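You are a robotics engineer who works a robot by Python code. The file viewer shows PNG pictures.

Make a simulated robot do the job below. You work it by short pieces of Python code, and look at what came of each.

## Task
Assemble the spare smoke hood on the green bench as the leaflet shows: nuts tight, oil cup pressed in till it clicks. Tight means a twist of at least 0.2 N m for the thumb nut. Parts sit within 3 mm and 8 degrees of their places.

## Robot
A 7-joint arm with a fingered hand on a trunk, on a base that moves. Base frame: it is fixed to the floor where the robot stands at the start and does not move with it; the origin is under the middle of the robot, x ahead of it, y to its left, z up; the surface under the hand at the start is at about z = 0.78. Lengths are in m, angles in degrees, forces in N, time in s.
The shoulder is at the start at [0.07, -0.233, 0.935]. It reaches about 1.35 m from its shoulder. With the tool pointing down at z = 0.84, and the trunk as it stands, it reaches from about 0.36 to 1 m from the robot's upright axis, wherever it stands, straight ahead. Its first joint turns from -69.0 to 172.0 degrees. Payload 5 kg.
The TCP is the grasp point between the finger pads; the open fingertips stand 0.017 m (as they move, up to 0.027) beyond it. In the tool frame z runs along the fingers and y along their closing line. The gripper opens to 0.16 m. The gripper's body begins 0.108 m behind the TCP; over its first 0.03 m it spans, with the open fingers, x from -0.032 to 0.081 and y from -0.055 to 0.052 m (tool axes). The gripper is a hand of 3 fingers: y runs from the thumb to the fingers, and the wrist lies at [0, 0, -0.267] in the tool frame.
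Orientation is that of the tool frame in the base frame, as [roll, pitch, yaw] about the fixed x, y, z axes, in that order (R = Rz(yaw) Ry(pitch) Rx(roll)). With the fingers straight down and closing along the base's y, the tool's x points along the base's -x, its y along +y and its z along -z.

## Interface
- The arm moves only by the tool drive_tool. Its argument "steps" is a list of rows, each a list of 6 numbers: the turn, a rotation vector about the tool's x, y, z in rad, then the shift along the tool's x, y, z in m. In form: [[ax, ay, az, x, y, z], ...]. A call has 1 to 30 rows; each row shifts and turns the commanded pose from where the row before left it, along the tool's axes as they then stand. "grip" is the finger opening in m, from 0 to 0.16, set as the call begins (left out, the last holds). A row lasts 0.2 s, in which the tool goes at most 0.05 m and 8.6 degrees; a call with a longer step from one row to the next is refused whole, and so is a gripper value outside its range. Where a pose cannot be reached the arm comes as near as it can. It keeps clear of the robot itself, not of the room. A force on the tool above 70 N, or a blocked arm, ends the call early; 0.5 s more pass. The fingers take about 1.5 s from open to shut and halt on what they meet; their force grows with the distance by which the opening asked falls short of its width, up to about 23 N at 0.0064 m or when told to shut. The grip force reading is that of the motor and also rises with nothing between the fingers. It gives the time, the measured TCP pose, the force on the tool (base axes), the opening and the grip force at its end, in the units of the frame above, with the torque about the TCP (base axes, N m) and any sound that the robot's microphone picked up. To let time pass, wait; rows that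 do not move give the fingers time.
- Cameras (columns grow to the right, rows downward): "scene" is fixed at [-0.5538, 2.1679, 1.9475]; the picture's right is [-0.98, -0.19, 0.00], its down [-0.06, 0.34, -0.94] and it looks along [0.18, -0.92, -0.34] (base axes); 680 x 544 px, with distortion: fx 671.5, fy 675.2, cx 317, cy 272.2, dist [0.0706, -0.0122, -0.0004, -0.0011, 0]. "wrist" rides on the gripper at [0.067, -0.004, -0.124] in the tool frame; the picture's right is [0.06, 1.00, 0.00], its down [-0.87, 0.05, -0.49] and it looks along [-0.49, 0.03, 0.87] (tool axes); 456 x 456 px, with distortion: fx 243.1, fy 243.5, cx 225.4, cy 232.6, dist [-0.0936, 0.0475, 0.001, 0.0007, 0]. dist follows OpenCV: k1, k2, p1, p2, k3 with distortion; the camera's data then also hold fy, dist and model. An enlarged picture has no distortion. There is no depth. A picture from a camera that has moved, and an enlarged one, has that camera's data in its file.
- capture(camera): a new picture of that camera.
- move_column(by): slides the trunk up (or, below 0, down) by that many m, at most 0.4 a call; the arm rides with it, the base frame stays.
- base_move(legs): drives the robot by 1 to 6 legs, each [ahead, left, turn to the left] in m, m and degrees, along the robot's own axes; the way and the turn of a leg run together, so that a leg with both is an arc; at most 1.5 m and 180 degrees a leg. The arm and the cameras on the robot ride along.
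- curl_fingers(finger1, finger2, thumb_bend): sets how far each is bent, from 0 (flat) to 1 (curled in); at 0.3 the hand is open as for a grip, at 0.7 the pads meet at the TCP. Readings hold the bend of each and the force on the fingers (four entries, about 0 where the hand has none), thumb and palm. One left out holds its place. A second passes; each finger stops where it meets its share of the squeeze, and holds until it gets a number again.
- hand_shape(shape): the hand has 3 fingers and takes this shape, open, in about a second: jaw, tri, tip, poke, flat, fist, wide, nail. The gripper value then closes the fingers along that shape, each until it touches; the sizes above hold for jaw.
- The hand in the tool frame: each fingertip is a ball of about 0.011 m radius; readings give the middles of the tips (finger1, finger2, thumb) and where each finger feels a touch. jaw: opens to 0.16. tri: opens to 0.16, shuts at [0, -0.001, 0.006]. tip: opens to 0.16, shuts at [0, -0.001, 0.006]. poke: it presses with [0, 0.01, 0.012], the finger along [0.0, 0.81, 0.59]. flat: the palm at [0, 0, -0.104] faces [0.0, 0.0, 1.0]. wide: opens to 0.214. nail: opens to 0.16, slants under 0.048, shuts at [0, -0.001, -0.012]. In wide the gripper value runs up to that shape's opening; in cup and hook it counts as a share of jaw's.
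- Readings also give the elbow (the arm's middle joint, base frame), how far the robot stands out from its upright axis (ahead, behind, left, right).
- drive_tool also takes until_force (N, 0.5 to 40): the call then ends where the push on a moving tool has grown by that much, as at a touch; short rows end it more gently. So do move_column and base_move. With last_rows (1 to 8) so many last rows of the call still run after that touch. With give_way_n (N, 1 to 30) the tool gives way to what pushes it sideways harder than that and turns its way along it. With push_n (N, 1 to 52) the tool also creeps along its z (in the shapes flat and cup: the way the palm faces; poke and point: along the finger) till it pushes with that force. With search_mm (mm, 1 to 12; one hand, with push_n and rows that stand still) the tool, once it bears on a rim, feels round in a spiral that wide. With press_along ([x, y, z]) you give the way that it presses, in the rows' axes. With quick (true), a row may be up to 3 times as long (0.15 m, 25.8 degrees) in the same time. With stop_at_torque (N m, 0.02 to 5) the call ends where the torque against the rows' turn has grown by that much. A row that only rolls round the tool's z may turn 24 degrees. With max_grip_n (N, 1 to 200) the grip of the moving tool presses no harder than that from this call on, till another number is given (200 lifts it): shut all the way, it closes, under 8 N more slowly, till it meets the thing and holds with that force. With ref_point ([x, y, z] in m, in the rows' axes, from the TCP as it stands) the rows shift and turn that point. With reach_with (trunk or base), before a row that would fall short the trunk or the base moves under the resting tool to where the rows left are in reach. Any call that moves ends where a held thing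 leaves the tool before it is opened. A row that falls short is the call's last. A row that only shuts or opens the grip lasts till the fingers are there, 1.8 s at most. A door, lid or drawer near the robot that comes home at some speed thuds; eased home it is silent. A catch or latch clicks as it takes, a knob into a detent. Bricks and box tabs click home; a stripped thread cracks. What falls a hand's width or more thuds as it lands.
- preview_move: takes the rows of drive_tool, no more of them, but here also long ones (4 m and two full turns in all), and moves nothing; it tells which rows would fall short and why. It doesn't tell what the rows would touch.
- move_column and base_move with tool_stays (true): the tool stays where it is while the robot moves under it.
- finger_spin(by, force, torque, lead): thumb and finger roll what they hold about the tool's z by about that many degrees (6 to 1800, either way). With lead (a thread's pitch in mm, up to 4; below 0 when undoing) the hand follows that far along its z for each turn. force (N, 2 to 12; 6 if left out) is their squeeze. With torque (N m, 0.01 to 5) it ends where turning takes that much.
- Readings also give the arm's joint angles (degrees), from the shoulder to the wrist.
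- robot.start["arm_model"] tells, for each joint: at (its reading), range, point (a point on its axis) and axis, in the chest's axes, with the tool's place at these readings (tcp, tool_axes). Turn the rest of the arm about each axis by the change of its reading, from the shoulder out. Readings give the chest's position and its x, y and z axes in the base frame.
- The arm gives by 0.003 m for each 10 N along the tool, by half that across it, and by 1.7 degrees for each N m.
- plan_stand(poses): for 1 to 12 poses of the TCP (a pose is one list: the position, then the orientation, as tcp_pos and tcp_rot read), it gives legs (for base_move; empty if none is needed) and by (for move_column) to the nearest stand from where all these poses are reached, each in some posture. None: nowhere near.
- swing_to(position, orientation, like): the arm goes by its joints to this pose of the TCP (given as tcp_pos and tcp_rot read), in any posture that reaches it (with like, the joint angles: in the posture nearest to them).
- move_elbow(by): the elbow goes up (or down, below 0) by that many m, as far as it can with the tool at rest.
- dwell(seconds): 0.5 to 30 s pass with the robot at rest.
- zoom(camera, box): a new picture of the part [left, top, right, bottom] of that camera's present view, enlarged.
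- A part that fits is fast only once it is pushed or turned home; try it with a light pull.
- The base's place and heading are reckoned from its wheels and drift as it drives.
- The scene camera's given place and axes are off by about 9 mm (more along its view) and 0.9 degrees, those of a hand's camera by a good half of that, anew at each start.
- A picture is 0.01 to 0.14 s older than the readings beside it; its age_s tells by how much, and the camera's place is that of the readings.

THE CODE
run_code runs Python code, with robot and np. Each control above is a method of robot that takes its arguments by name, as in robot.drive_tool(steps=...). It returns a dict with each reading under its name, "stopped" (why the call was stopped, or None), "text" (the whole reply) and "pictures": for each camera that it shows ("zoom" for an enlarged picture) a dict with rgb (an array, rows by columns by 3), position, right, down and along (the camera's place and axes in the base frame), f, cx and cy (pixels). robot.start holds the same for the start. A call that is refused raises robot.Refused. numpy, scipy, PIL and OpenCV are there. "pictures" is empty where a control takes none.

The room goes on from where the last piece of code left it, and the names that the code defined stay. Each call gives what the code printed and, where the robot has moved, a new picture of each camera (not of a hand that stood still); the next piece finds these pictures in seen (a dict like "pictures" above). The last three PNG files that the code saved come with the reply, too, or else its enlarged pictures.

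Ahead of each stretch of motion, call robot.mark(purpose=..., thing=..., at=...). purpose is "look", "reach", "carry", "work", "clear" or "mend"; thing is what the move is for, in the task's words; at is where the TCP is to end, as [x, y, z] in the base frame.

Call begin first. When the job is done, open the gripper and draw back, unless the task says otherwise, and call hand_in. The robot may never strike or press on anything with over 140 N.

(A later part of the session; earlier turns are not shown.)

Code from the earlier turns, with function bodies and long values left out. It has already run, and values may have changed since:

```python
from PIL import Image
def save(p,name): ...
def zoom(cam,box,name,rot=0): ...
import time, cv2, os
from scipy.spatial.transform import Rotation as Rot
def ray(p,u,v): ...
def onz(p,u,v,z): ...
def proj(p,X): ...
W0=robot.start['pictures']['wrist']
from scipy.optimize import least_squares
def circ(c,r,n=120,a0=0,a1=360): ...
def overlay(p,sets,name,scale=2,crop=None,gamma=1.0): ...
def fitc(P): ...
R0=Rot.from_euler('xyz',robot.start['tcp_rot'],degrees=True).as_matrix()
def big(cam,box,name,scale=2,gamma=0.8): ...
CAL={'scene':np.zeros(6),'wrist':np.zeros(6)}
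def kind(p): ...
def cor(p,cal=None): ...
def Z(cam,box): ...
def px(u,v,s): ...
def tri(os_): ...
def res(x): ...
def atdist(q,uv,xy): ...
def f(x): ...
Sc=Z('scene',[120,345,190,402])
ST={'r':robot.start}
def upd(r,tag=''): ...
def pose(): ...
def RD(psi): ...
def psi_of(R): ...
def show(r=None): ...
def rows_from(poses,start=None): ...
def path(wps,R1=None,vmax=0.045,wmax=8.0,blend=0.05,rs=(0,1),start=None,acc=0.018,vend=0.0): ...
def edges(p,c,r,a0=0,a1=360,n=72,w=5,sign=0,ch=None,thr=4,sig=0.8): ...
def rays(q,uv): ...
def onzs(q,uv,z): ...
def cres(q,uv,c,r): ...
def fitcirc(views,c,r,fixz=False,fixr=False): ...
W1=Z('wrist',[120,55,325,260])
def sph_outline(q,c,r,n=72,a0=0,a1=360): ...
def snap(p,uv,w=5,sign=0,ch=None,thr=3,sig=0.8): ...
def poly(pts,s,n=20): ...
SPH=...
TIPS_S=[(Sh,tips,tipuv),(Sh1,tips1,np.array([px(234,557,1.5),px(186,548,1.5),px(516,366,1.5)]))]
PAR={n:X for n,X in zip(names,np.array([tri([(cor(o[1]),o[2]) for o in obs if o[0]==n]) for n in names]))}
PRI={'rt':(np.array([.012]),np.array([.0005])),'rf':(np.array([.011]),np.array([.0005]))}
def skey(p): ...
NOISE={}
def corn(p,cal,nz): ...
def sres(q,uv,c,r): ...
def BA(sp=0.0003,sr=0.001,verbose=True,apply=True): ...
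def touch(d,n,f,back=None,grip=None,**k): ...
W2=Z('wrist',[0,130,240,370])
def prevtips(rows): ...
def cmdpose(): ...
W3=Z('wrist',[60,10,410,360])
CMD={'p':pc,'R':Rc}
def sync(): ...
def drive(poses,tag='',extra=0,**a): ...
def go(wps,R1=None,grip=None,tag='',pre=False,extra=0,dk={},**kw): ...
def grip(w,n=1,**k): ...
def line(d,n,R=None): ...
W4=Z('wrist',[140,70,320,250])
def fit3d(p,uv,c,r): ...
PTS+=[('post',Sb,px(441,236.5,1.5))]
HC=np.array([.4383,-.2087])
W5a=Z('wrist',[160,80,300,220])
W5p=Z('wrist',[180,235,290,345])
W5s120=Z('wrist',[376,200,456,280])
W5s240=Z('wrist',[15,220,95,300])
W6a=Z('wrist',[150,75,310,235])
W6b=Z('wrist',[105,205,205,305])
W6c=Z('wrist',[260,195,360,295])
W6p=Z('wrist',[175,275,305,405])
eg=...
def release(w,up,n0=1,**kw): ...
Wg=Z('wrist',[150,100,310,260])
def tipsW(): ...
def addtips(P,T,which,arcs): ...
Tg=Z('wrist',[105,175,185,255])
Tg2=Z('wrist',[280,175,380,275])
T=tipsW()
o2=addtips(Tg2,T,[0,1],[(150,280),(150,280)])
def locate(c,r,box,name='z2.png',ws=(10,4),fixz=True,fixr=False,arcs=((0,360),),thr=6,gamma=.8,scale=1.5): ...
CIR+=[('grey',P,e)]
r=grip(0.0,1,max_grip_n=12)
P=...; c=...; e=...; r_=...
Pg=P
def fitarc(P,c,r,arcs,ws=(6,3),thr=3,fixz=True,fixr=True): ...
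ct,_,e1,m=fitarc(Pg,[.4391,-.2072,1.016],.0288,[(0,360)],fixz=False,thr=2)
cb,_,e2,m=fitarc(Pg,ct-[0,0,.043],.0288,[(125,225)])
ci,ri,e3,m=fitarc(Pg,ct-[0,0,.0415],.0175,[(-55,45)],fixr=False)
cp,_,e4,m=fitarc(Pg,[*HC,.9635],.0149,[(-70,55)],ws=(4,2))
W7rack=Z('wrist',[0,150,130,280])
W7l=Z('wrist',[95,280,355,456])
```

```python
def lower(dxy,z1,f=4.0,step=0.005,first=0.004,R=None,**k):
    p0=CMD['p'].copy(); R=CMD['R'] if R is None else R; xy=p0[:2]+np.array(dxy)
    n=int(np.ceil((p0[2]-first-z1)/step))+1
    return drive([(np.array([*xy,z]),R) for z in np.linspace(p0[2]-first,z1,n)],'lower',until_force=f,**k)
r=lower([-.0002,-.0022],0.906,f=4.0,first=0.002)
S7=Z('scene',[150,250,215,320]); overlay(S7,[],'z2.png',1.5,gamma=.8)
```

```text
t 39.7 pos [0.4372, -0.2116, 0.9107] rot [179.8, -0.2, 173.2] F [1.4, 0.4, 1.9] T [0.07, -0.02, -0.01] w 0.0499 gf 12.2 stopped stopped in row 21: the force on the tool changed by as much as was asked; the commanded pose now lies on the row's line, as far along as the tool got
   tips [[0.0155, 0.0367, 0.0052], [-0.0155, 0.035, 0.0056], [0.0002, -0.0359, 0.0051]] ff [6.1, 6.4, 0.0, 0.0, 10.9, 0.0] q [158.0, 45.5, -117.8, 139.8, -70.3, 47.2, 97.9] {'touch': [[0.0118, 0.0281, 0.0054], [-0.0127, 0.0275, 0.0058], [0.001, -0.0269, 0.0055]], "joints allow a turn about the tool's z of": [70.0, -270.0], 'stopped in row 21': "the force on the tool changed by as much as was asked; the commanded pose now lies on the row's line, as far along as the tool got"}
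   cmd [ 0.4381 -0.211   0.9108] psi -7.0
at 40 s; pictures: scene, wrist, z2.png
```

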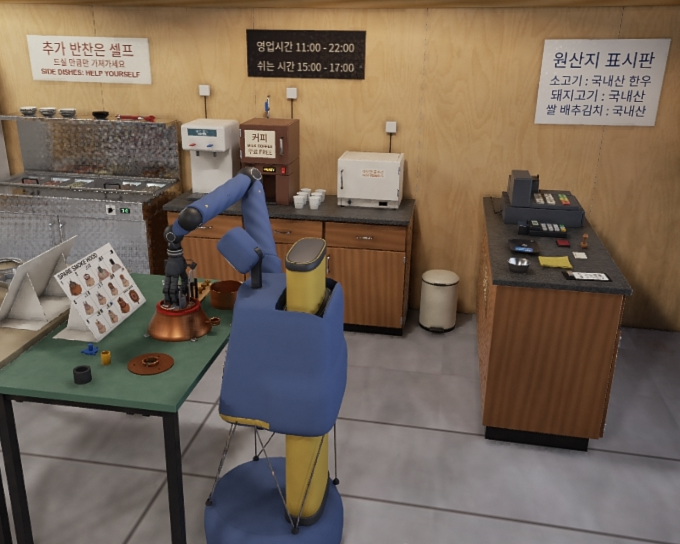

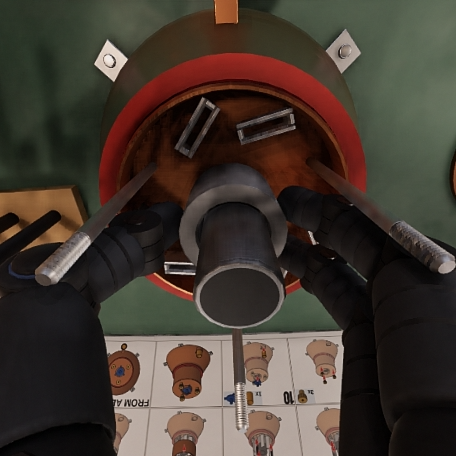

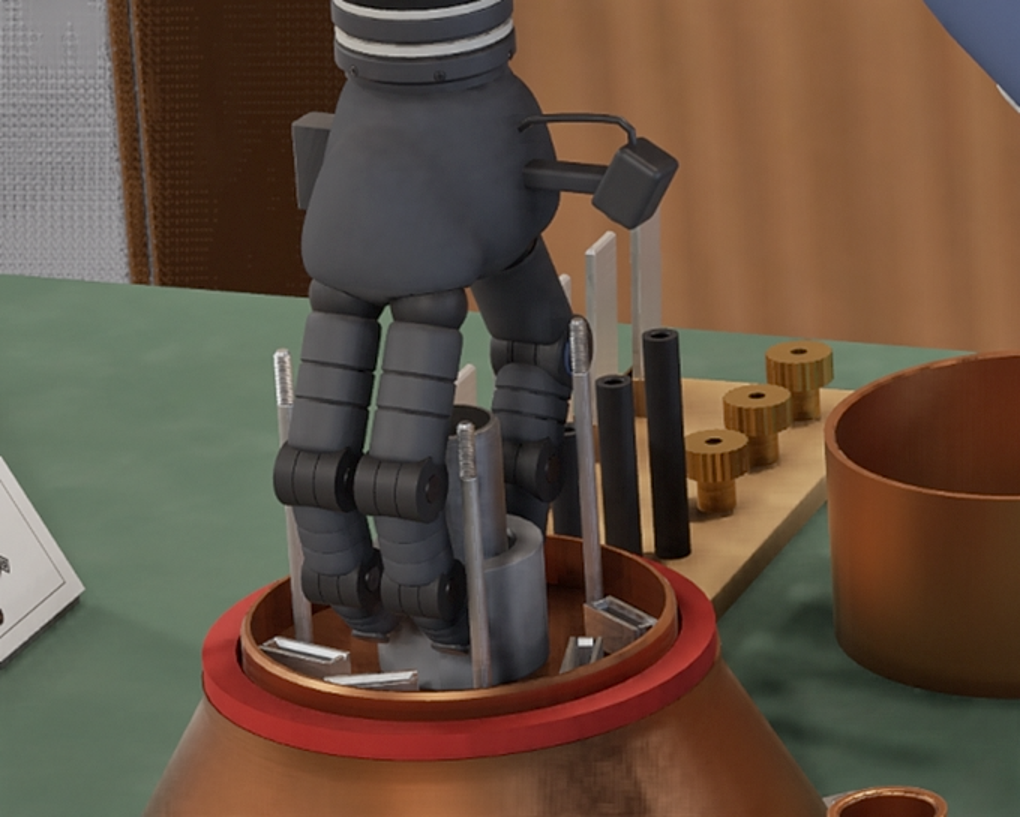

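```python
robot.mark(purpose='clear',thing='grey sleeve',at=[0.4381,-0.211,1.012])
release(0.066,[0,0,0.102],vend=0.01)
robot.mark(purpose='reach',thing='black sleeve',at=[0.6095,0.2565,0.8165])
go([[0.47,-0.11,1.035],[.6095,.2565,.95],[.6095,.2565,.868]],RD(-7),blend=[.08,.06],grip=0.078)
c,r_,Pb,eb=locate([.6095,.2565,.8225],.0288,[150,110,310,270],ws=(14,4),thr=3,gamma=.6)
Wb_lid=Z('wrist',[0,0,200,160]); Wb_cup=Z('wrist',[0,100,160,260])
```

```text
t 42.7 pos [0.4384, -0.2116, 1.0127] rot [179.9, -0.2, 173.2] F [0.5, -0.8, 0.1] T [-0.01, -0.04, -0.02] w 0.0659 gf 0.0 stopped None
   tips [[0.0146, 0.0437, 0.0059], [-0.0146, 0.0429, 0.0059], [0.0007, -0.0457, 0.0049]] ff [0.1, 0.1, 0.1, 0.1, 0.1, 0.0] q [165.1, 42.6, -117.2, 131.0, -78.1, 57.3, 87.8] {"joints allow a turn about the tool's z of": [80.0, -260.0]}
   cmd [ 0.4381 -0.211   1.0128] psi -7.0
t 46.6 pos [0.6096, 0.2565, 0.8663] rot [179.9, -0.2, 173.2] F [0.0, 0.3, -0.4] T [-0.01, 0.0, -0.02] w 0.0774 gf 0.0 stopped None
   tips [[0.0151, 0.0501, 0.0056], [-0.0143, 0.0492, 0.0063], [0.0, -0.0513, 0.0048]] ff [0.1, 0.0, 0.0, 0.0, 0.0, 0.0] q [137.0, -4.2, -110.3, 96.2, -59.7, 43.9, 110.9] {"joints allow a turn about the tool's z of": [70.0, -170.0]}
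   cmd [0.6095 0.2565 0.868 ] psi -7.0
   circle [0.6094 0.2587 0.8225] 0.0286 res 0.48 n 70 in tool [0.0003 0.0021 0.0438]
at 47 s; pictures: scene, wrist, z2.png
```

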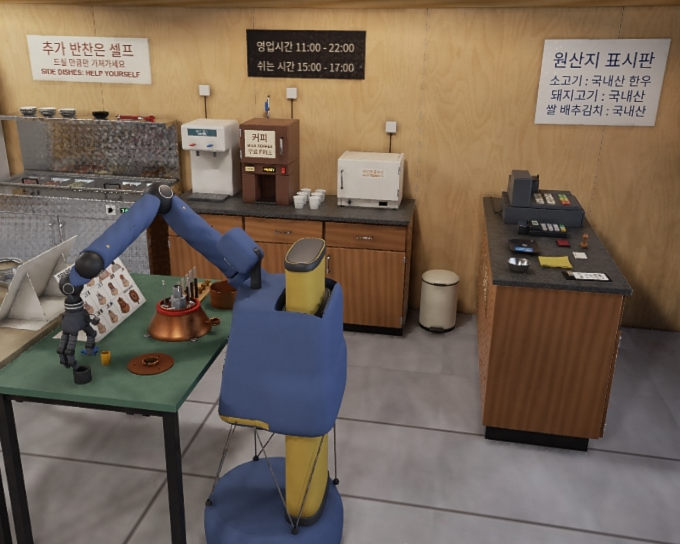

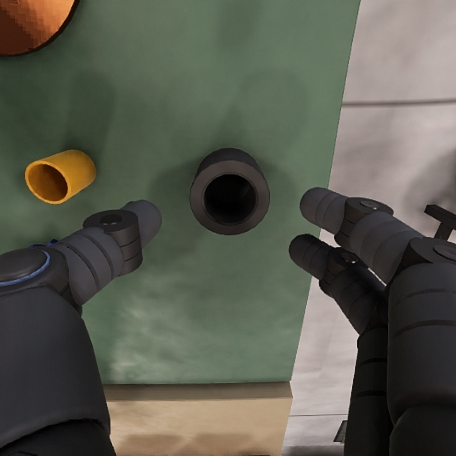

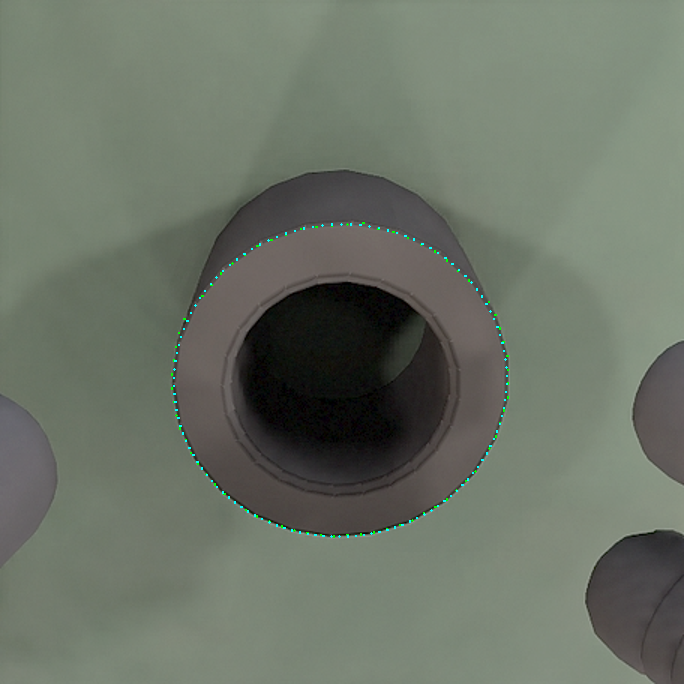

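```python
go([[.6092,.2567,.8165]],RD(-7))
c,r_,P,e=locate([.6094,.2587,.8225],.0288,[150,160,310,320],fixz=False,fixr=True,thr=3,name=None)
p,R=pose(); off=R.T@(c-p)
if len(e)>50 and np.hypot(off[0],off[1]-.002)<0.003:
    r=grip(0.0,1,max_grip_n=12)
    robot.mark(purpose='carry',thing='black sleeve',at=[0.4381,-0.2108,0.954])
    if 0.046<r['grip_width']<0.06:
        go([[.6092,.2567,.93],[.49,-0.06,1.05],[.4381,-.2108,1.05],[.4381,-.2108,1.008]],RD(-7),blend=[.07,.08,.035])
        p,R=pose(); Pg=Z('wrist',[150,160,310,320])
        ct,_,e1,m=fitarc(Pg,p+R@[-.001,.0027,-.0075],.0288,[(0,360)],fixz=False,thr=2,ws=(8,3)); print('top',ct,m)
        cb,_,e2,m=fitarc(Pg,ct-[0,0,.043],.0288,[(125,225)],thr=2); print('bottom outer',cb,m)
        cp,_,e4,m=fitarc(Pg,[*HC,.9635],.0149,[(-60,50)],ws=(5,2)); print('post',cp,m)
        overlay(cor(Pg),[e1,e2,e4,PAR['s0']],'z1.png',2,gamma=.6)
```

```text
t 47.8 pos [0.6085, 0.2586, 0.8162] rot [179.9, -0.2, 173.2] F [0.0, 0.6, 0.2] T [0.01, -0.01, -0.01] w 0.0774 gf 0.0 stopped None
   tips [[0.0151, 0.0501, 0.0056], [-0.0143, 0.0492, 0.0063], [0.0, -0.0513, 0.0048]] ff [0.0, 0.0, 0.0, 0.1, 0.0, 0.0] q [133.6, -4.8, -111.2, 98.2, -58.1, 39.4, 113.0] {"joints allow a turn about the tool's z of": [60.0, -150.0]}
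   cmd [0.6092 0.2567 0.8165] psi -7.0
   circle [0.6106 0.2572 0.8212] 0.0288 res 0.65 n 67 in tool [-0.0022 -0.0011 -0.005 ]
at 48 s; pictures: scene, wrist, 153_zoom.png
```

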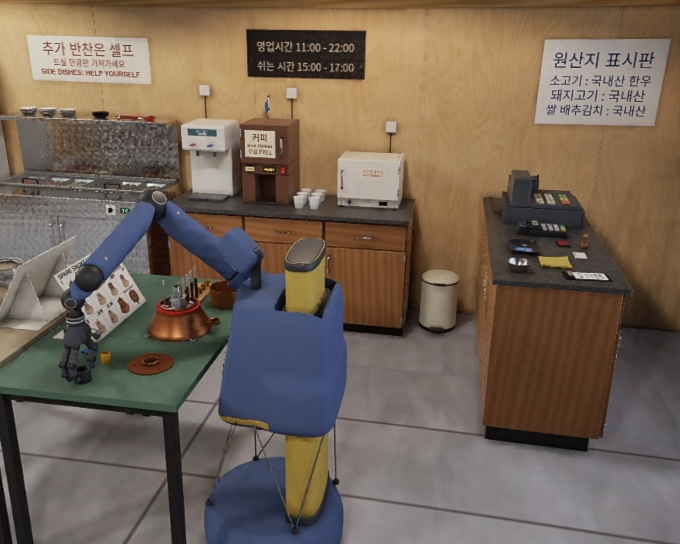

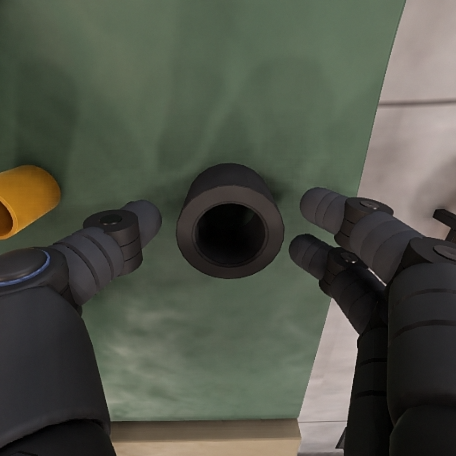

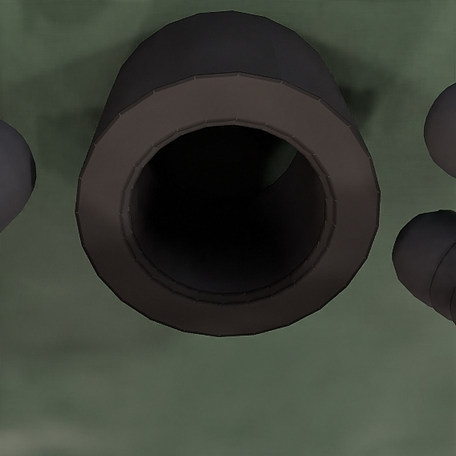

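```python
r=grip(0.0,1,max_grip_n=12)
robot.mark(purpose='carry',thing='black sleeve',at=[0.4381,-0.2108,0.954])
if 0.046<r['grip_width']<0.06:
    go([[.6092,.2567,.93],[.49,-0.06,1.05],[.4381,-.2108,1.05],[.4381,-.2108,1.008]],RD(-7),blend=[.07,.08,.035])
    p,R=pose(); Pg=Z('wrist',[150,160,310,320])
    ct,_,e1,m=fitarc(Pg,p+R@[-.001,.0027,-.0075],.0288,[(0,360)],fixz=False,thr=2,ws=(8,3)); print('top',ct,m)
    cb,_,e2,m=fitarc(Pg,ct-[0,0,.043],.0288,[(125,225)],thr=2); print('bottom outer',cb,m)
    cp,_,e4,m=fitarc(Pg,[*HC,.9635],.0149,[(-60,50)],ws=(5,2)); print('post',cp,m)
    overlay(cor(Pg),[e1,e2,e4,PAR['s0']],'z1.png',2,gamma=.6)
```

```text
t 49.7 pos [0.6086, 0.2586, 0.8162] rot [179.9, -0.2, 173.2] F [0.6, -0.1, -0.3] T [0.04, 0.02, 0.02] w 0.0492 gf 12.5 stopped None
   tips [[0.0142, 0.0357, 0.0066], [-0.0153, 0.0361, 0.0066], [-0.0007, -0.0359, 0.0044]] ff [5.8, 5.8, 0.1, 0.1, 11.4, 0.0] q [133.6, -4.7, -111.2, 98.2, -58.0, 39.4, 113.0] {'mean force': [-0.11, 0.03, 0.02], 'touch': [[0.0132, 0.0284, 0.0065], [-0.0133, 0.0278, 0.007], [-0.0007, -0.0262, 0.0056]], "joints allow a turn about the tool's z of": [60.0, -150.0]}
   cmd [0.6092 0.2567 0.8165] psi -7.0
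t 54.2 pos [0.4375, -0.2107, 1.0053] rot [179.9, -0.2, 173.2] F [-0.4, 0.0, -1.0] T [0.01, -0.02, 0.02] w 0.0491 gf 12.1 stopped None
   tips [[0.0142, 0.0357, 0.0066], [-0.0153, 0.0361, 0.0066], [0.0, -0.035, 0.0044]] ff [5.8, 5.9, 0.0, 0.0, 11.2, 0.1] q [165.2, 42.6, -117.9, 131.6, -76.7, 56.9, 88.8] {'touch': [[0.0124, 0.0283, 0.0067], [-0.0134, 0.0276, 0.006], [-0.0023, -0.0262, 0.0045]], "joints allow a turn about the tool's z of": [80.0, -260.0]}
   cmd [ 0.4381 -0.2108  1.008 ] psi -7.0
top [ 0.43982763 -0.20943925  1.01405397] 0.5090094335696496
bottom outer [ 0.4397631  -0.20982338  0.97105397] 0.23495331922915702
post [ 0.43921805 -0.2105139   0.9635    ] 0.0489799853969687
at 54 s; pictures: scene, wrist, z1.png
```

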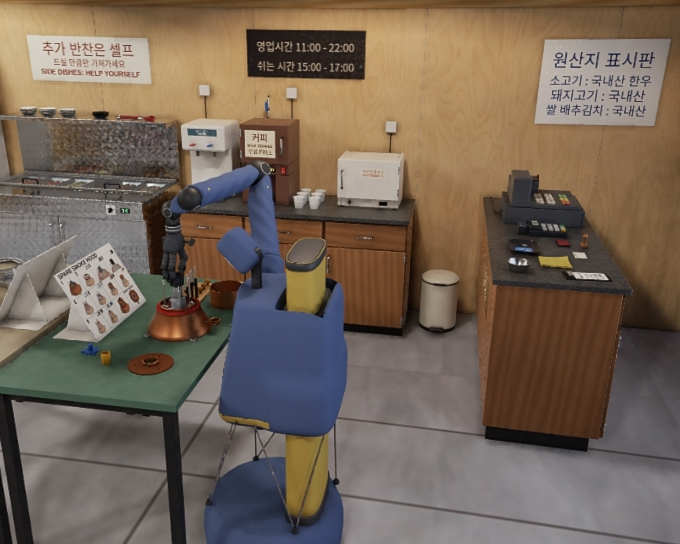

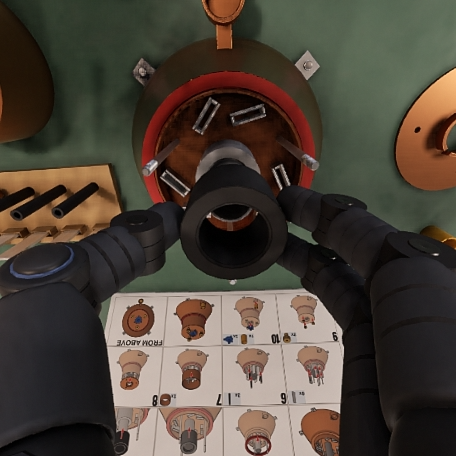

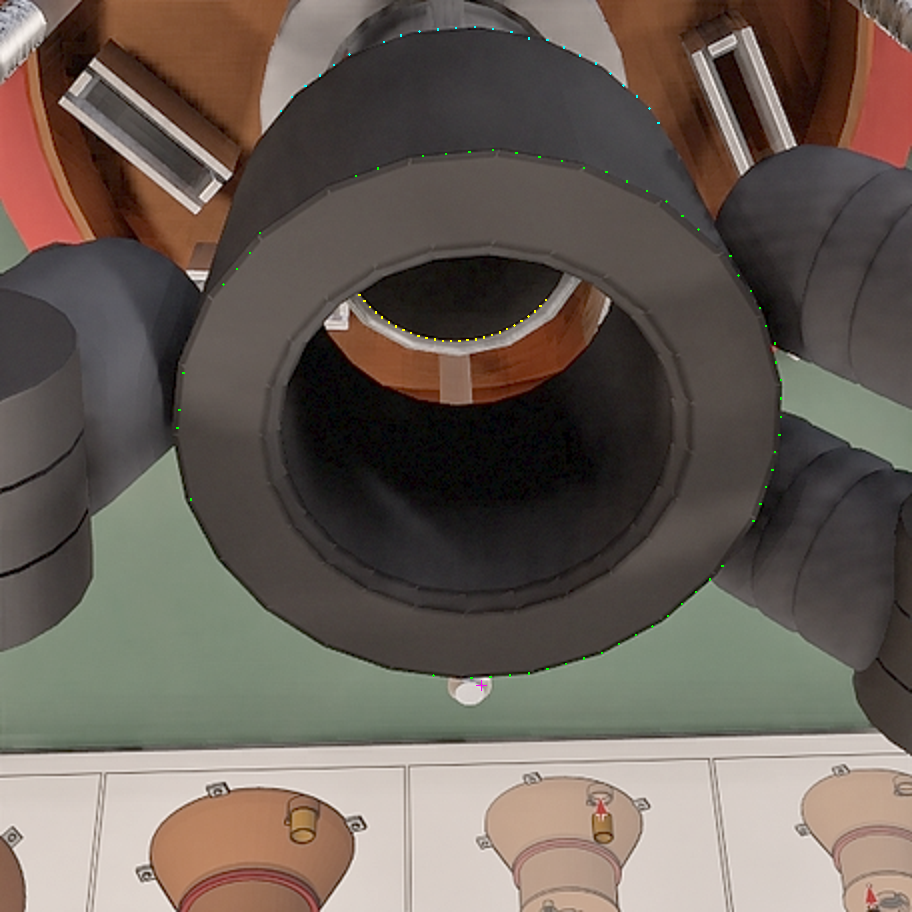

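```python
def toolfrom(P):
    Rc=np.stack([P['right'],P['down'],P['along']],1); R=Rc@RCT.T; return np.array(P['position'])-R@PCT,R
Rc0=np.stack([W0['right'],W0['down'],W0['along']],1); RCT=R0.T@Rc0; PCT=R0.T@(np.array(W0['position'])-robot.start['tcp_pos']); print(PCT,RCT.round(4))
for nme,P in dict(W1=W1,W2=W2,W3=W3,W4=W4,W5=W5a,W6=W6a,Wg=Wg,W7=W7rack,Pb=Pb,Pg=Pg).items():
    p_,R_=toolfrom(P); print(nme,p_.round(4),Rot.from_matrix(R_).as_euler('xyz',degrees=True).round(2))
W8rack=Z('wrist',[0,150,130,280])
r=lower([-.0005,-.0007],0.949,f=4.0,first=0.002)
S8=Z('scene',[150,250,215,320]); overlay(S8,[],'z2.png',1.5,gamma=.8)
```

```text
[ 0.06761771 -0.00428238 -0.12468984] [[ 0.0632 -0.8681 -0.4921]
 [ 0.998   0.056   0.0294]
 [ 0.002  -0.493   0.87  ]]
W1 [0.7968 0.219  0.9   ] [-1.7994e+02 -8.0000e-02  1.7088e+02]
W2 [0.7942 0.2146 0.7883] [179.6   -0.33 171.21]
W3 [0.827  0.1228 0.794 ] [-1.8000e+02 -4.0000e-02  1.7064e+02]
W4 [ 0.4396 -0.209   1.0192] [ 1.7996e+02 -7.0000e-02  1.7070e+02]
W5 [ 0.4386 -0.2108  0.9124] [179.98  -0.19 170.69]
W6 [ 0.44   -0.2109  0.891 ] [-1.7997e+02 -1.0000e-01  1.7073e+02]
Wg [0.2984 0.2892 0.8755] [179.97  -0.27 173.11]
W7 [ 0.4391 -0.2093  1.0104] [179.88  -0.3  173.06]
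Pb [0.6087 0.2575 0.8669] [179.87  -0.29 172.98]
Pg [ 0.4383 -0.2119  1.0079] [179.91  -0.21 173.15]
t 57.5 pos [0.4374, -0.2115, 0.9531] rot [179.8, -0.2, 173.2] F [0.4, 0.0, 1.5] T [0.04, -0.02, -0.02] w 0.0491 gf 11.4 stopped stopped in row 13: the force on the tool changed by as much as was asked; the commanded pose now lies on the row's line, as far along as the tool got
   tips [[0.0154, 0.0352, 0.0064], [-0.0153, 0.0361, 0.0066], [0.0, -0.035, 0.0044]] ff [6.3, 6.6, 0.0, 0.1, 12.3, 0.1] q [161.6, 44.4, -117.9, 136.4, -72.5, 51.7, 94.4] {'touch': [[0.0121, 0.0282, 0.0062], [-0.0129, 0.0278, 0.0052], [-0.0016, -0.0265, 0.005]], "joints allow a turn about the tool's z of": [70.0, -260.0], 'stopped in row 13': "the force on the tool changed by as much as was asked; the commanded pose now lies on the row's line, as far along as the tool got"}
   cmd [ 0.4374 -0.2115  0.9526] psi -7.0
at 58 s; pictures: scene, wrist, z2.png
```

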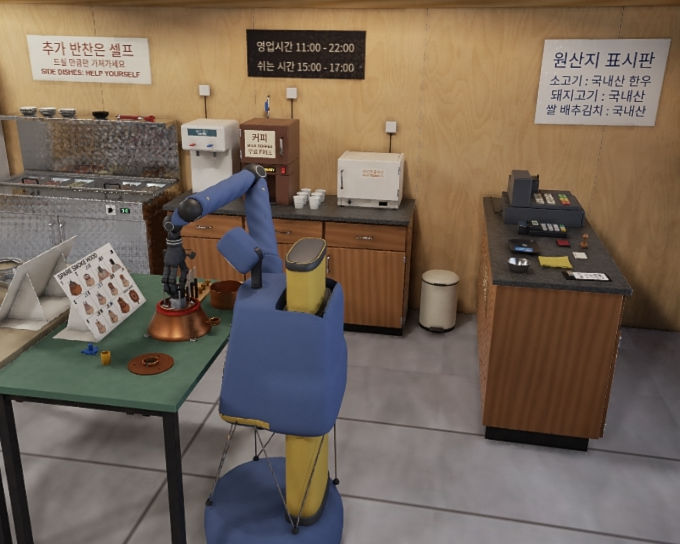

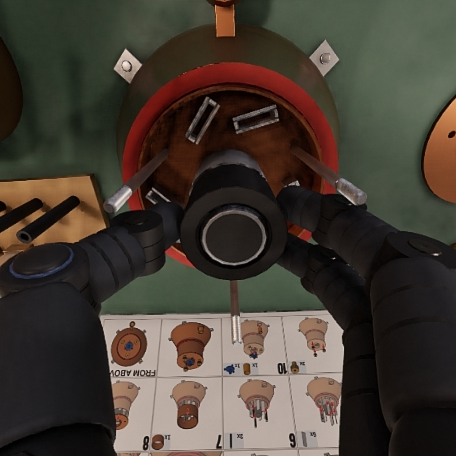

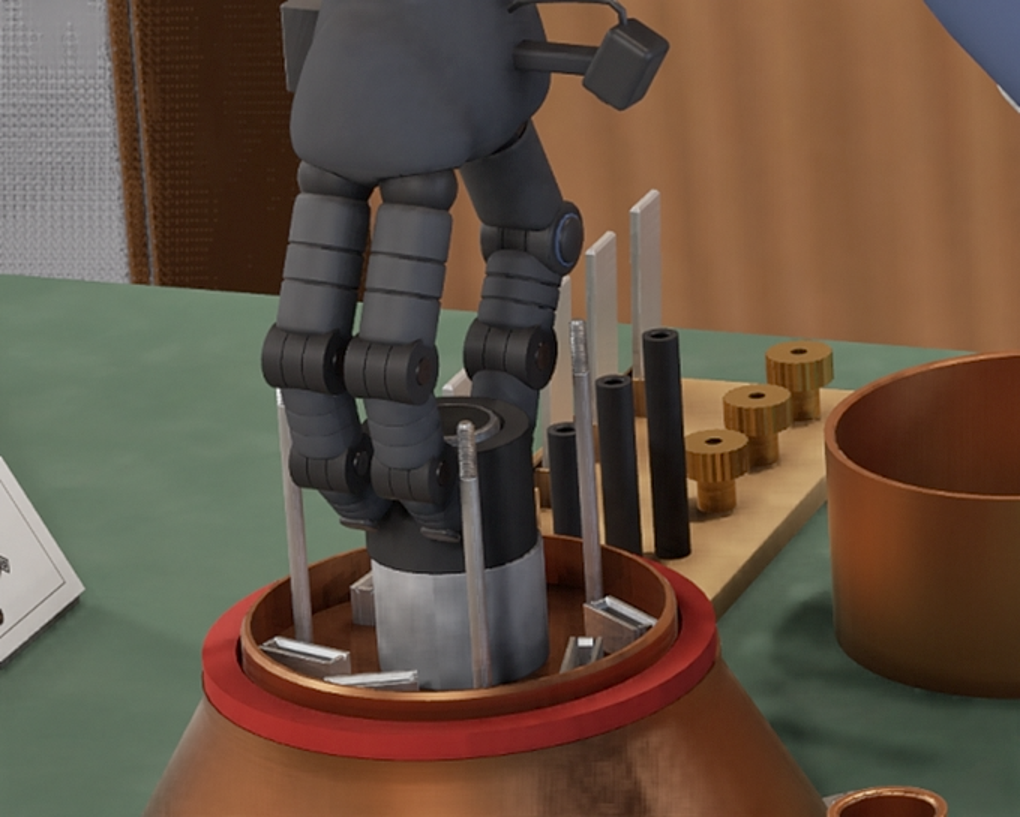

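```python
W9rack=Z('wrist',[0,160,130,290]); W9cup=Z('wrist',[180,0,260,80])
cor4={'A':[(339,141),(389,173),(311,328),(261,298)],'B':[(595,159),(609,220),(455,280),(437,220)],'C':[(750,580),(706,603),(646,478),(696,451)],
'D':[(616,741),(570,737),(607,607),(653,617)],'E':[(235,722),(232,677),(369,677),(369,723)],'F':[(122,539),(148,503),(268,590),(240,629)]}
SL0={k:np.array([onz(cor(W4),*px(*a,2),.888) for a in v]) for k,v in cor4.items()}
for k,P in SL0.items():
    c=P.mean(0); d=(P[0]+P[1]-P[2]-P[3])/2; w=(P[0]-P[1]+P[3]-P[2])/2
    print(k,c.round(4),'r',np.linalg.norm(c[:2]-HC).round(4),'th',np.degrees(np.arctan2(*(c[:2]-HC)[::-1])).round(1),'dir',np.degrees(np.arctan2(d[1],d[0])).round(1),'L',np.linalg.norm(d).round(4),'W',np.linalg.norm(w).round(4))
overlay(cor(W6a),list(SL0.values()),'z1.png',2.2,gamma=.6)
overlay(cor(W6b),list(SL0.values()),'z2.png',2,gamma=.6)
overlay(cor(S8),list(SL0.values()),'z3.png',1.5,gamma=.8)
```

```text
A [ 0.3863 -0.2262  0.888 ] r 0.0549 th -161.4 dir 143.4 L 0.0308 W 0.0106
B [ 0.387  -0.1885  0.888 ] r 0.0551 th 158.5 dir 103.8 L 0.0307 W 0.0107
C [ 0.4492 -0.1544  0.888 ] r 0.0553 th 78.6 dir 23.7 L 0.0312 W 0.0108
D [ 0.4812 -0.174   0.888 ] r 0.0551 th 39.0 dir -16.6 L 0.0315 W 0.0107
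E [ 0.4798 -0.2447  0.888 ] r 0.055 th -41.0 dir -95.8 L 0.031 W 0.0113
F [ 0.4466 -0.2627  0.888 ] r 0.0546 th -81.2 dir -135.1 L 0.0307 W 0.0106
at 58 s; pictures: z1.png, z2.png, z3.png
```

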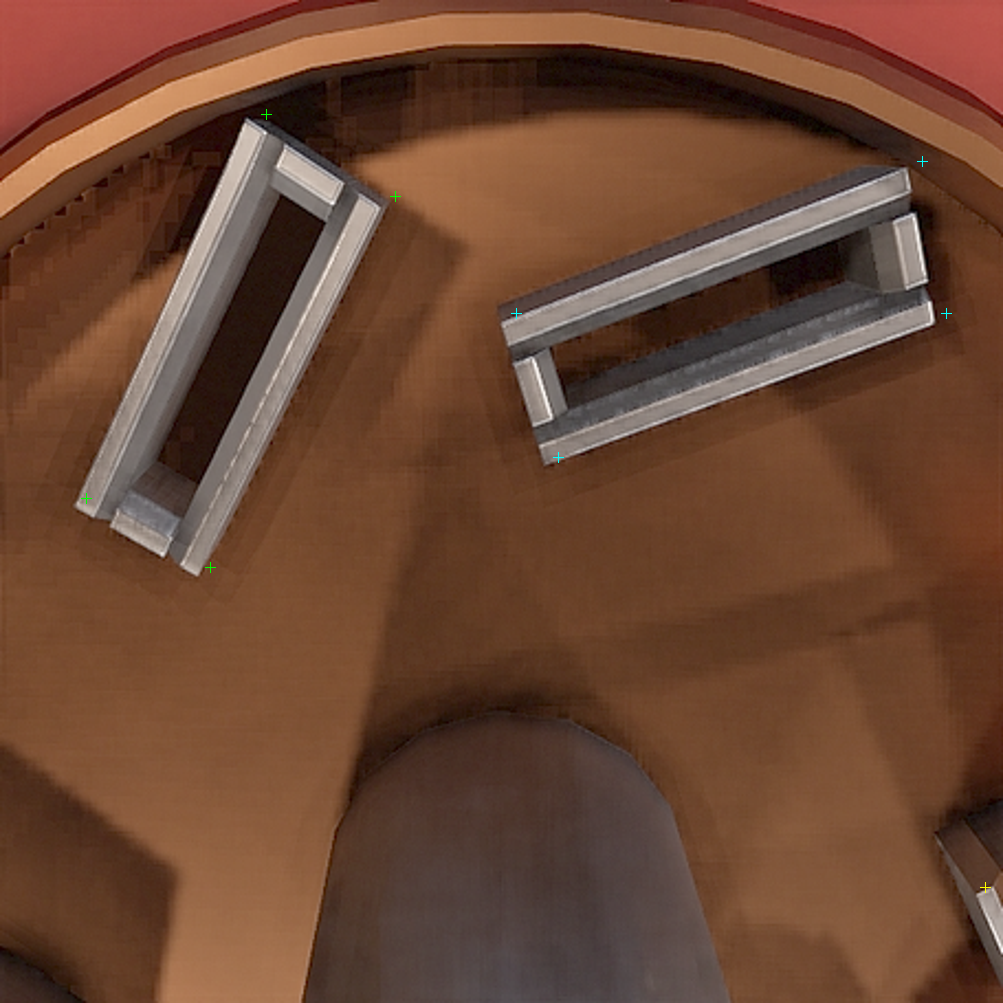

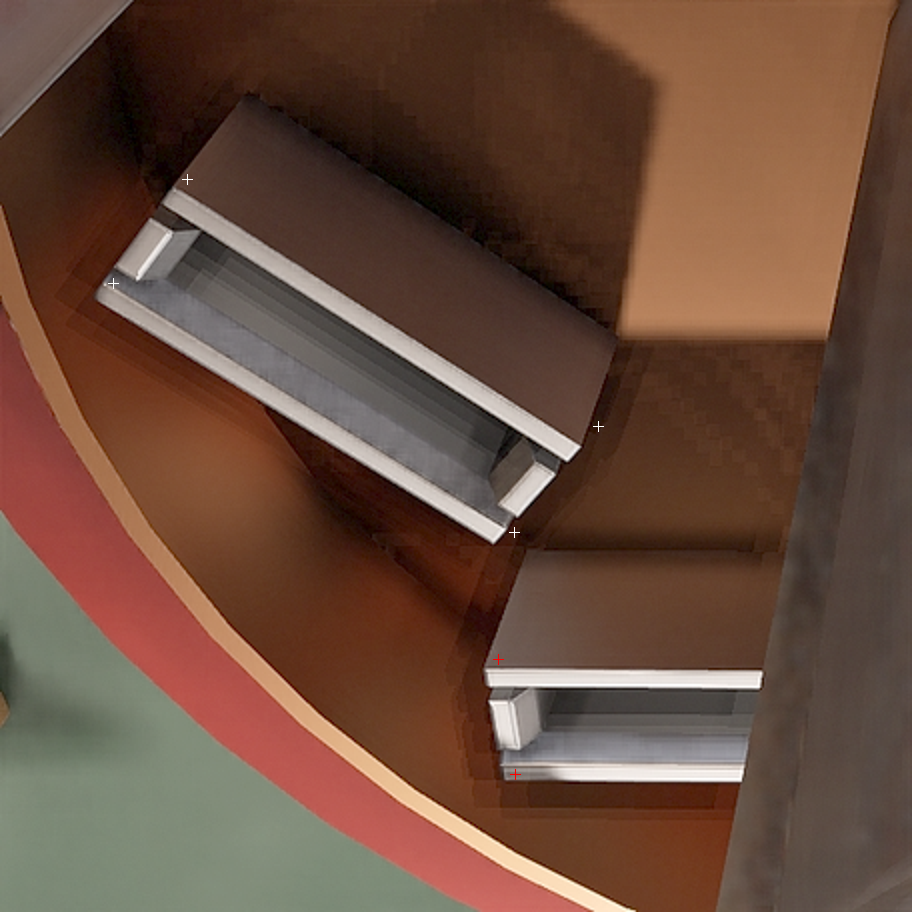

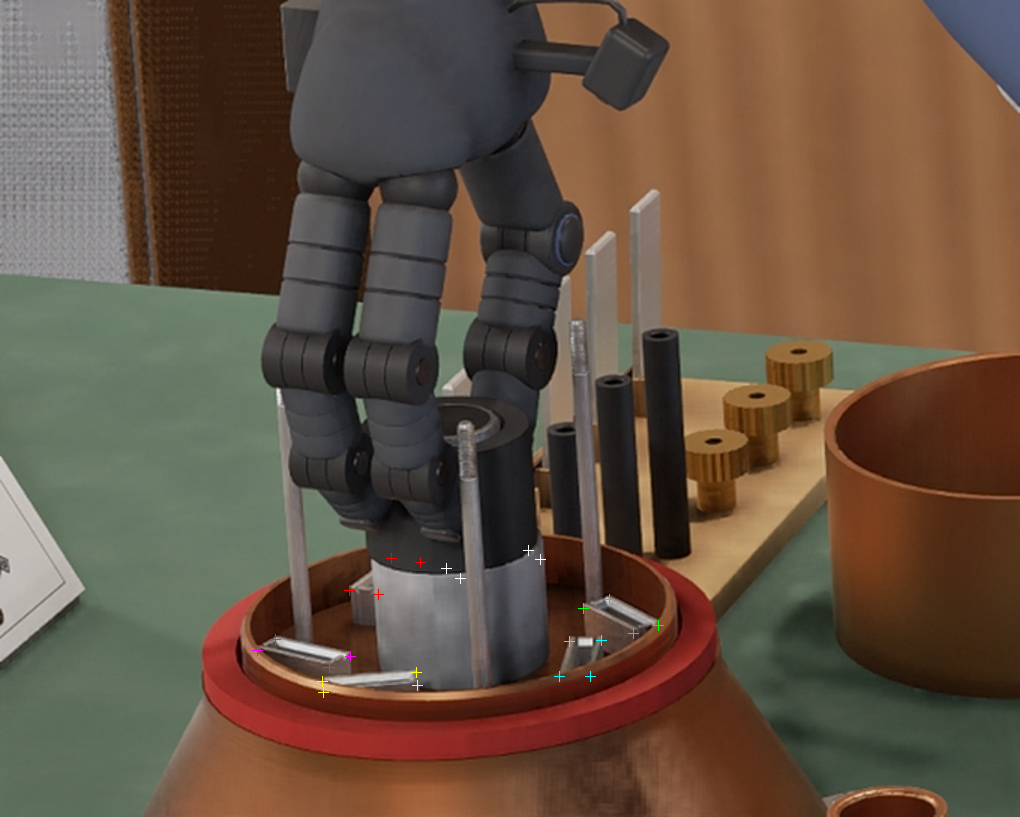

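```python
STAND={}
def avgR(Rs,w): return Rot.from_matrix(np.array(Rs)).mean(weights=w).as_matrix()
def eul(e): return Rot.from_euler('xyz',e,degrees=True).as_matrix()
def setstand(P,pc,pr,Rr,wc=0.5):
    pk,Rk=toolfrom(P)
    p=(np.array(pr)+pk)/2 if pc is None else wc*np.array(pc)+(1-wc)*(np.array(pr)+pk)/2
    STAND[skey(P)]=(p,avgR([Rk,Rr],[1,1]))
setstand(W0,None,robot.start['tcp_pos'],R0)
setstand(W1,[.797,.218,.90],[0.7965,0.2184,0.8984],eul([-179.7,0.1,170.9]))
setstand(W4,[.4395,-.2095,1.02],[0.4394,-0.2097,1.0198],eul([-180,-0.1,170.7]))
setstand(W5a,[.4389,-.211,.913],[0.4385,-0.2108,0.9132],eul([-179.8,0,170.8]))
setstand(W6a,[.4396,-.2109,.8902],[0.4405,-0.2102,0.8908],eul([-179.9,0,170.8]))
setstand(Wg,[.298,.2895,.875],[0.2983,0.2893,0.8752],eul([-179.9,-0.2,173.1]))
setstand(CIR[-1][1],[.2983,.2897,.8165],[0.2988,0.2896,0.816],eul([180,-0.2,173.1]))
setstand(W7rack,[.4383,-.2087,1.008],[0.4383,-0.2099,1.0088],eul([180,-0.2,173.1]))
setstand(W8rack,[.4381,-.2108,1.008],[0.4375,-0.2107,1.0053],eul([179.9,-0.2,173.2]))
setstand(W9rack,CMD['p'],*pose())
def tpose(P): return STAND.get(skey(P)) or toolfrom(P)
def withtool(P,p,R,c):
    Rc=R@RCT; q=dict(P); q['position']=p+R@PCT+Rc@c[3:]; q['right'],q['down'],q['along']=(Rc@Rot.from_rotvec(c[:3]).as_matrix()).T; return q
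_cor0=cor
U_,_,V_=np.linalg.svd(RCT); RCT=U_@V_
def cor(P,cal=None,nz='auto'):
    if kind(P)=='scene': return _cor0(P,cal)
    p,R=tpose(P)
    if isinstance(nz,str): nz=NOISE.get(skey(P))
    if nz is not None: p=p+nz[3:]; R=Rot.from_rotvec(nz[:3]).as_matrix()@R
    return withtool(P,p,R,CAL['wrist'] if cal is None else cal)
def tpose2(P):
    p,R=tpose(P); nz=NOISE.get(skey(P))
    return (p,R) if nz is None else (p+nz[3:],Rot.from_rotvec(nz[:3]).as_matrix()@R)
def intool(P,cal=None): return withtool(P,np.zeros(3),np.eye(3),CAL['wrist'] if cal is None else cal)
def corn(P,cal,nz): return cor(P,cal,nz)
def Z(cam,box):
    P=robot.zoom(camera=cam,box=[float(b) for b in box])['pictures']['zoom']
    if cam=='wrist' and skey(P) not in STAND: setstand(P,CMD['p'],*pose(),wc=0.5 if np.linalg.norm(ST['r']['wrist_force'])<2.5 else 0.2)
    return P
tt=[[[0.0147,0.1124,-0.009],[-0.0149,0.1127,-0.0082],[-0.0003,-0.1153,-0.0104]],[[0.015,0.0905,0.0065],[-0.015,0.0905,0.0065],[0,-0.092,0.0052]],[[0.0152,0.0526,0.0059],[-0.0151,0.0526,0.0059],[0.0002,-0.0543,0.0048]]]
for i in range(len(SPH)):
    P,e,_,k=SPH[i]; SPH[i]=(P,e,np.array(tt[i//3][[2,0,1][i%3]]),k)
SLOTS=dict(A=200,B=160,C=80,D=40,E=320,F=280)
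# cx cy phase rstud zstud rslot dslot L W zslot zpost rdisc
PAR['hood']=np.array([.4385,-.209,np.radians(-1.1),.0576,.984,.055,np.radians(-55),.031,.0107,.8885,.9635,.0149])
def u2(a): return np.array([np.cos(a),np.sin(a),0])
def slot(k,h=None):
    h=PAR['hood'] if h is None else h; th=h[2]+np.radians(SLOTS[k]); return np.array([h[0],h[1],h[9]])+h[5]*u2(th),th+h[6]
def hpt(n,h=None):
    h=PAR['hood'] if h is None else h
    if n[0]=='s': return np.array([h[0],h[1],h[4]])+h[3]*u2(h[2]+np.radians(float(n[1:])))
    if n=='post': return np.array([h[0],h[1],h[10],h[11]])
    c,a=slot(n[0],h); sl,sw=[(1,1),(1,-1),(-1,-1),(-1,1)][int(n[1])]
    return c+sl*h[7]/2*u2(a)+sw*h[8]/2*u2(a+np.pi/2)
HN=set(['s0','s120','s240','post']+[k+str(i) for k in SLOTS for i in range(4)])
def addcorners(P,uvs,s):
    q=cor(P); N=[n for n in HN if n[0] in SLOTS]; pr=proj(q,np.array([hpt(n) for n in N]))
    for a in uvs:
        uv=px(*a,s); i=np.argmin(np.linalg.norm(pr-uv,axis=1)); PTS.append((N[i],P,uv))
for k,v in cor4.items(): addcorners(W4,[a for a in v if a!=(369,677)],2)
addcorners(W6a,[(248,119),(384,205),(198,577),(76,508),(907,168),(934,322),(547,466),(501,322)],2.2)
addcorners(W6b,[(176,188),(95,296),(582,447),(497,545),(485,668),(506,781)],2)
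addcorners(W6c,[(216,103),(298,67),(367,248),(290,279),(131,290),(205,301)],1)
PTS+=[('s120',W5s120,(351,313)),('s240',W5s240,(147,333))]
q=cor(W5p); e5=edges(W5p,[*HC,.9635],.0149,w=7); q=cor(W6p); e6=snap(W6p,poly([(48,225),(58,182),(95,143),(150,120),(210,113),(280,120),(340,145),(378,180),(389,218),(378,260),(340,298),(280,323),(215,330),(150,322),(95,298),(60,265)],1,50),w=5)
CIR+=[('post',W5p,e5),('post',W6p,e6)]
def BA(sp=0.0004,sr=0.0012,verbose=True):
    used=sorted((set([o[0] for o in PTS]+[o[0] for o in CIR]+[o[3] for o in SPH])-HN)|{'hood'})
    keys=sorted(set(skey(o[1]) for o in PTS+CIR if kind(o[1])=='wrist'))
    idx={}; n=12
    for k in used: idx[k]=slice(n,n+len(PAR[k])); n+=len(PAR[k])
    for k in keys: idx[k]=slice(n,n+6); n+=6
    x0=np.zeros(n); x0[:6]=CAL['scene']; x0[6:12]=CAL['wrist']
    for k in used: x0[idx[k]]=PAR[k]
    pk={id(o[1]):(kind(o[1]),skey(o[1])) for o in PTS+CIR}
    def parts(x):
        out=[]; cache={}
        def Q(p):
            if id(p) not in cache:
                kd,sk=pk[id(p)]; cache[id(p)]=cor(p,x[:6]) if kd=='scene' else cor(p,x[6:12],x[idx[sk]])
            return cache[id(p)]
        G=lambda n: hpt(n,x[idx['hood']]) if n in HN else x[idx[n]]
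        for nme,p,uv in PTS: out.append((nme,(proj(Q(p),G(nme)[:3])[0]-uv)/0.8))
        for nme,p,uv in CIR: g=G(nme); out.append((nme,cres(Q(p),uv,g[:3],g[3])/0.5*min(1,np.sqrt(12/len(uv)))))
        for p,uv,c,k in SPH: out.append(('sph',sres(intool(p,x[6:12]),uv,c,x[idx[k]][0])/0.4*np.sqrt(2/len(uv))))
        for p,T,uv in TIPS_S: out.append(('tips',((proj(cor(p,x[:6]),T)-uv)/p['f']*2.2/0.0015).ravel()))
        return out
    def f(x):
        r=[a[1] for a in parts(x)]+[x[:3]/.01,x[3:6]/.007,x[6:9]/.006,x[9:12]/.004]
        for k in used:
            if k in PRI: r.append((x[idx[k]]-PRI[k][0])/PRI[k][1])
        for k in keys: r.append(x[idx[k]]/np.r_[[sr]*3,[sp]*3])
        return np.concatenate(r)
    s=least_squares(f,x0,x_scale=1e-3,loss='soft_l1',f_scale=1.5,max_nfev=25); x=s.x
    sd=np.sqrt(np.diag(np.linalg.pinv(s.jac.T@s.jac)))
    CAL['scene']=x[:6].copy(); CAL['wrist']=x[6:12].copy()
    for k in used: PAR[k]=x[idx[k]].copy()
    for k in keys: NOISE[k]=x[idx[k]].copy()
    print('scene',x[:6].round(4),'wrist',x[6:12].round(4),'sd',sd[6:12].round(4)); print('hood',PAR['hood'].round(4),np.degrees(PAR['hood'][[2,6]]).round(2))
    if verbose:
        for k in used: print(' ',k,x[idx[k]].round(4))
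        print('large:',[(a,round(float(np.sqrt(np.mean(b**2))),1)) for a,b in parts(x) if np.sqrt(np.mean(b**2))>1.2])
        for k in keys: print('  stand',np.array(k[:3]),(x[idx[k]]*1000).round(1))
NOISE.clear(); t0=time.time(); BA(); print(time.time()-t0)
overlay(W7rack,[],'z1.png',2,gamma=.7); overlay(W9rack,[],'z2.png',2,gamma=.7)
Srk=Z('scene',[178,262,218,310]); overlay(Srk,[],'z3.png',1.8,gamma=.8)
```

```text
scene [-0.0031  0.0134 -0.0023  0.0019  0.0031  0.0079] wrist [-0.006   0.0117 -0.0071 -0.0344 -0.0068  0.0365] sd [0.0012 0.0021 0.0034 0.0006 0.0007 0.0009]
hood [ 0.4454 -0.2415 -0.0123  0.0575  0.957   0.0546 -0.9587  0.0306  0.0106
  0.8626  0.9365  0.0149] [ -0.7  -54.93]
  black [0.6166 0.2337 0.7976]
  cap [0.6943 0.0295 0.7871]
  cup [0.5958 0.1022 0.7958]
  foot0 [ 0.5435 -0.3426  0.7581]
  foot1 [ 0.5469 -0.1452  0.7573]
  grey [0.3072 0.2581 0.7923 0.0293]
  hood [ 0.4454 -0.2415 -0.0123  0.0575  0.957   0.0546 -0.9587  0.0306  0.0106
  0.8626  0.9365  0.0149]
  l1 [ 0.709  -0.06    0.7649]
  l2 [ 0.8588 -0.0542  1.0218]
  rf [0.0525]
  ring [0.8055 0.1892 0.7632 0.0877]
  rt [0.0115]
large: [('cap', 1.4), ('foot1', 5.3), ('black', 2.6), ('l2', 2.2), ('s120', 1.8), ('s240', 2.2), ('foot1', 3.6), ('D1', 1.3), ('D2', 1.5), ('F2', 1.7), ('A1', 1.8), ('B3', 1.2), ('F3', 1.5), ('E0', 1.4), ('C2', 1.4), ('C3', 1.3), ('post', 2.2), ('sph', 1.8), ('sph', 1.8), ('sph', 2.0), ('sph', 5.7), ('sph', 3.1), ('sph', 3.7), ('sph', 5.3), ('sph', 4.0), ('tips', 7.0), ('tips', 5.8)]
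  stand [0.2313 0.2929 1.0005] [-0.2 -0.1 -0.  -0.2 -0.3  0.2]
  stand [0.2314 0.2944 0.9424] [-0.2  0.5 -0.2 -0.7 -0.4 -0.1]
  stand [ 0.3716 -0.2042  1.0373] [ 0.3 -0.4  0.6 -0.2 -0.5  0.7]
  stand [ 0.3723 -0.2024  1.144 ] [-0.5 -1.3  0.9  0.1 -0.6  0.1]
  stand [ 0.3728 -0.2042  1.0158] [-0.8  0.4 -0.5  0.1 -0.3  1.6]
  stand [0.627  0.006  1.2797] [ 1.7  4.4 -5.6 -2.8  2.5  6.9]
  stand [0.7295 0.2256 1.0248] [ 0.6 -1.7  0.4  1.2  7.4  4.3]
6.9581382274627686
at 58 s; pictures: z1.png, z2.png, z3.png
```

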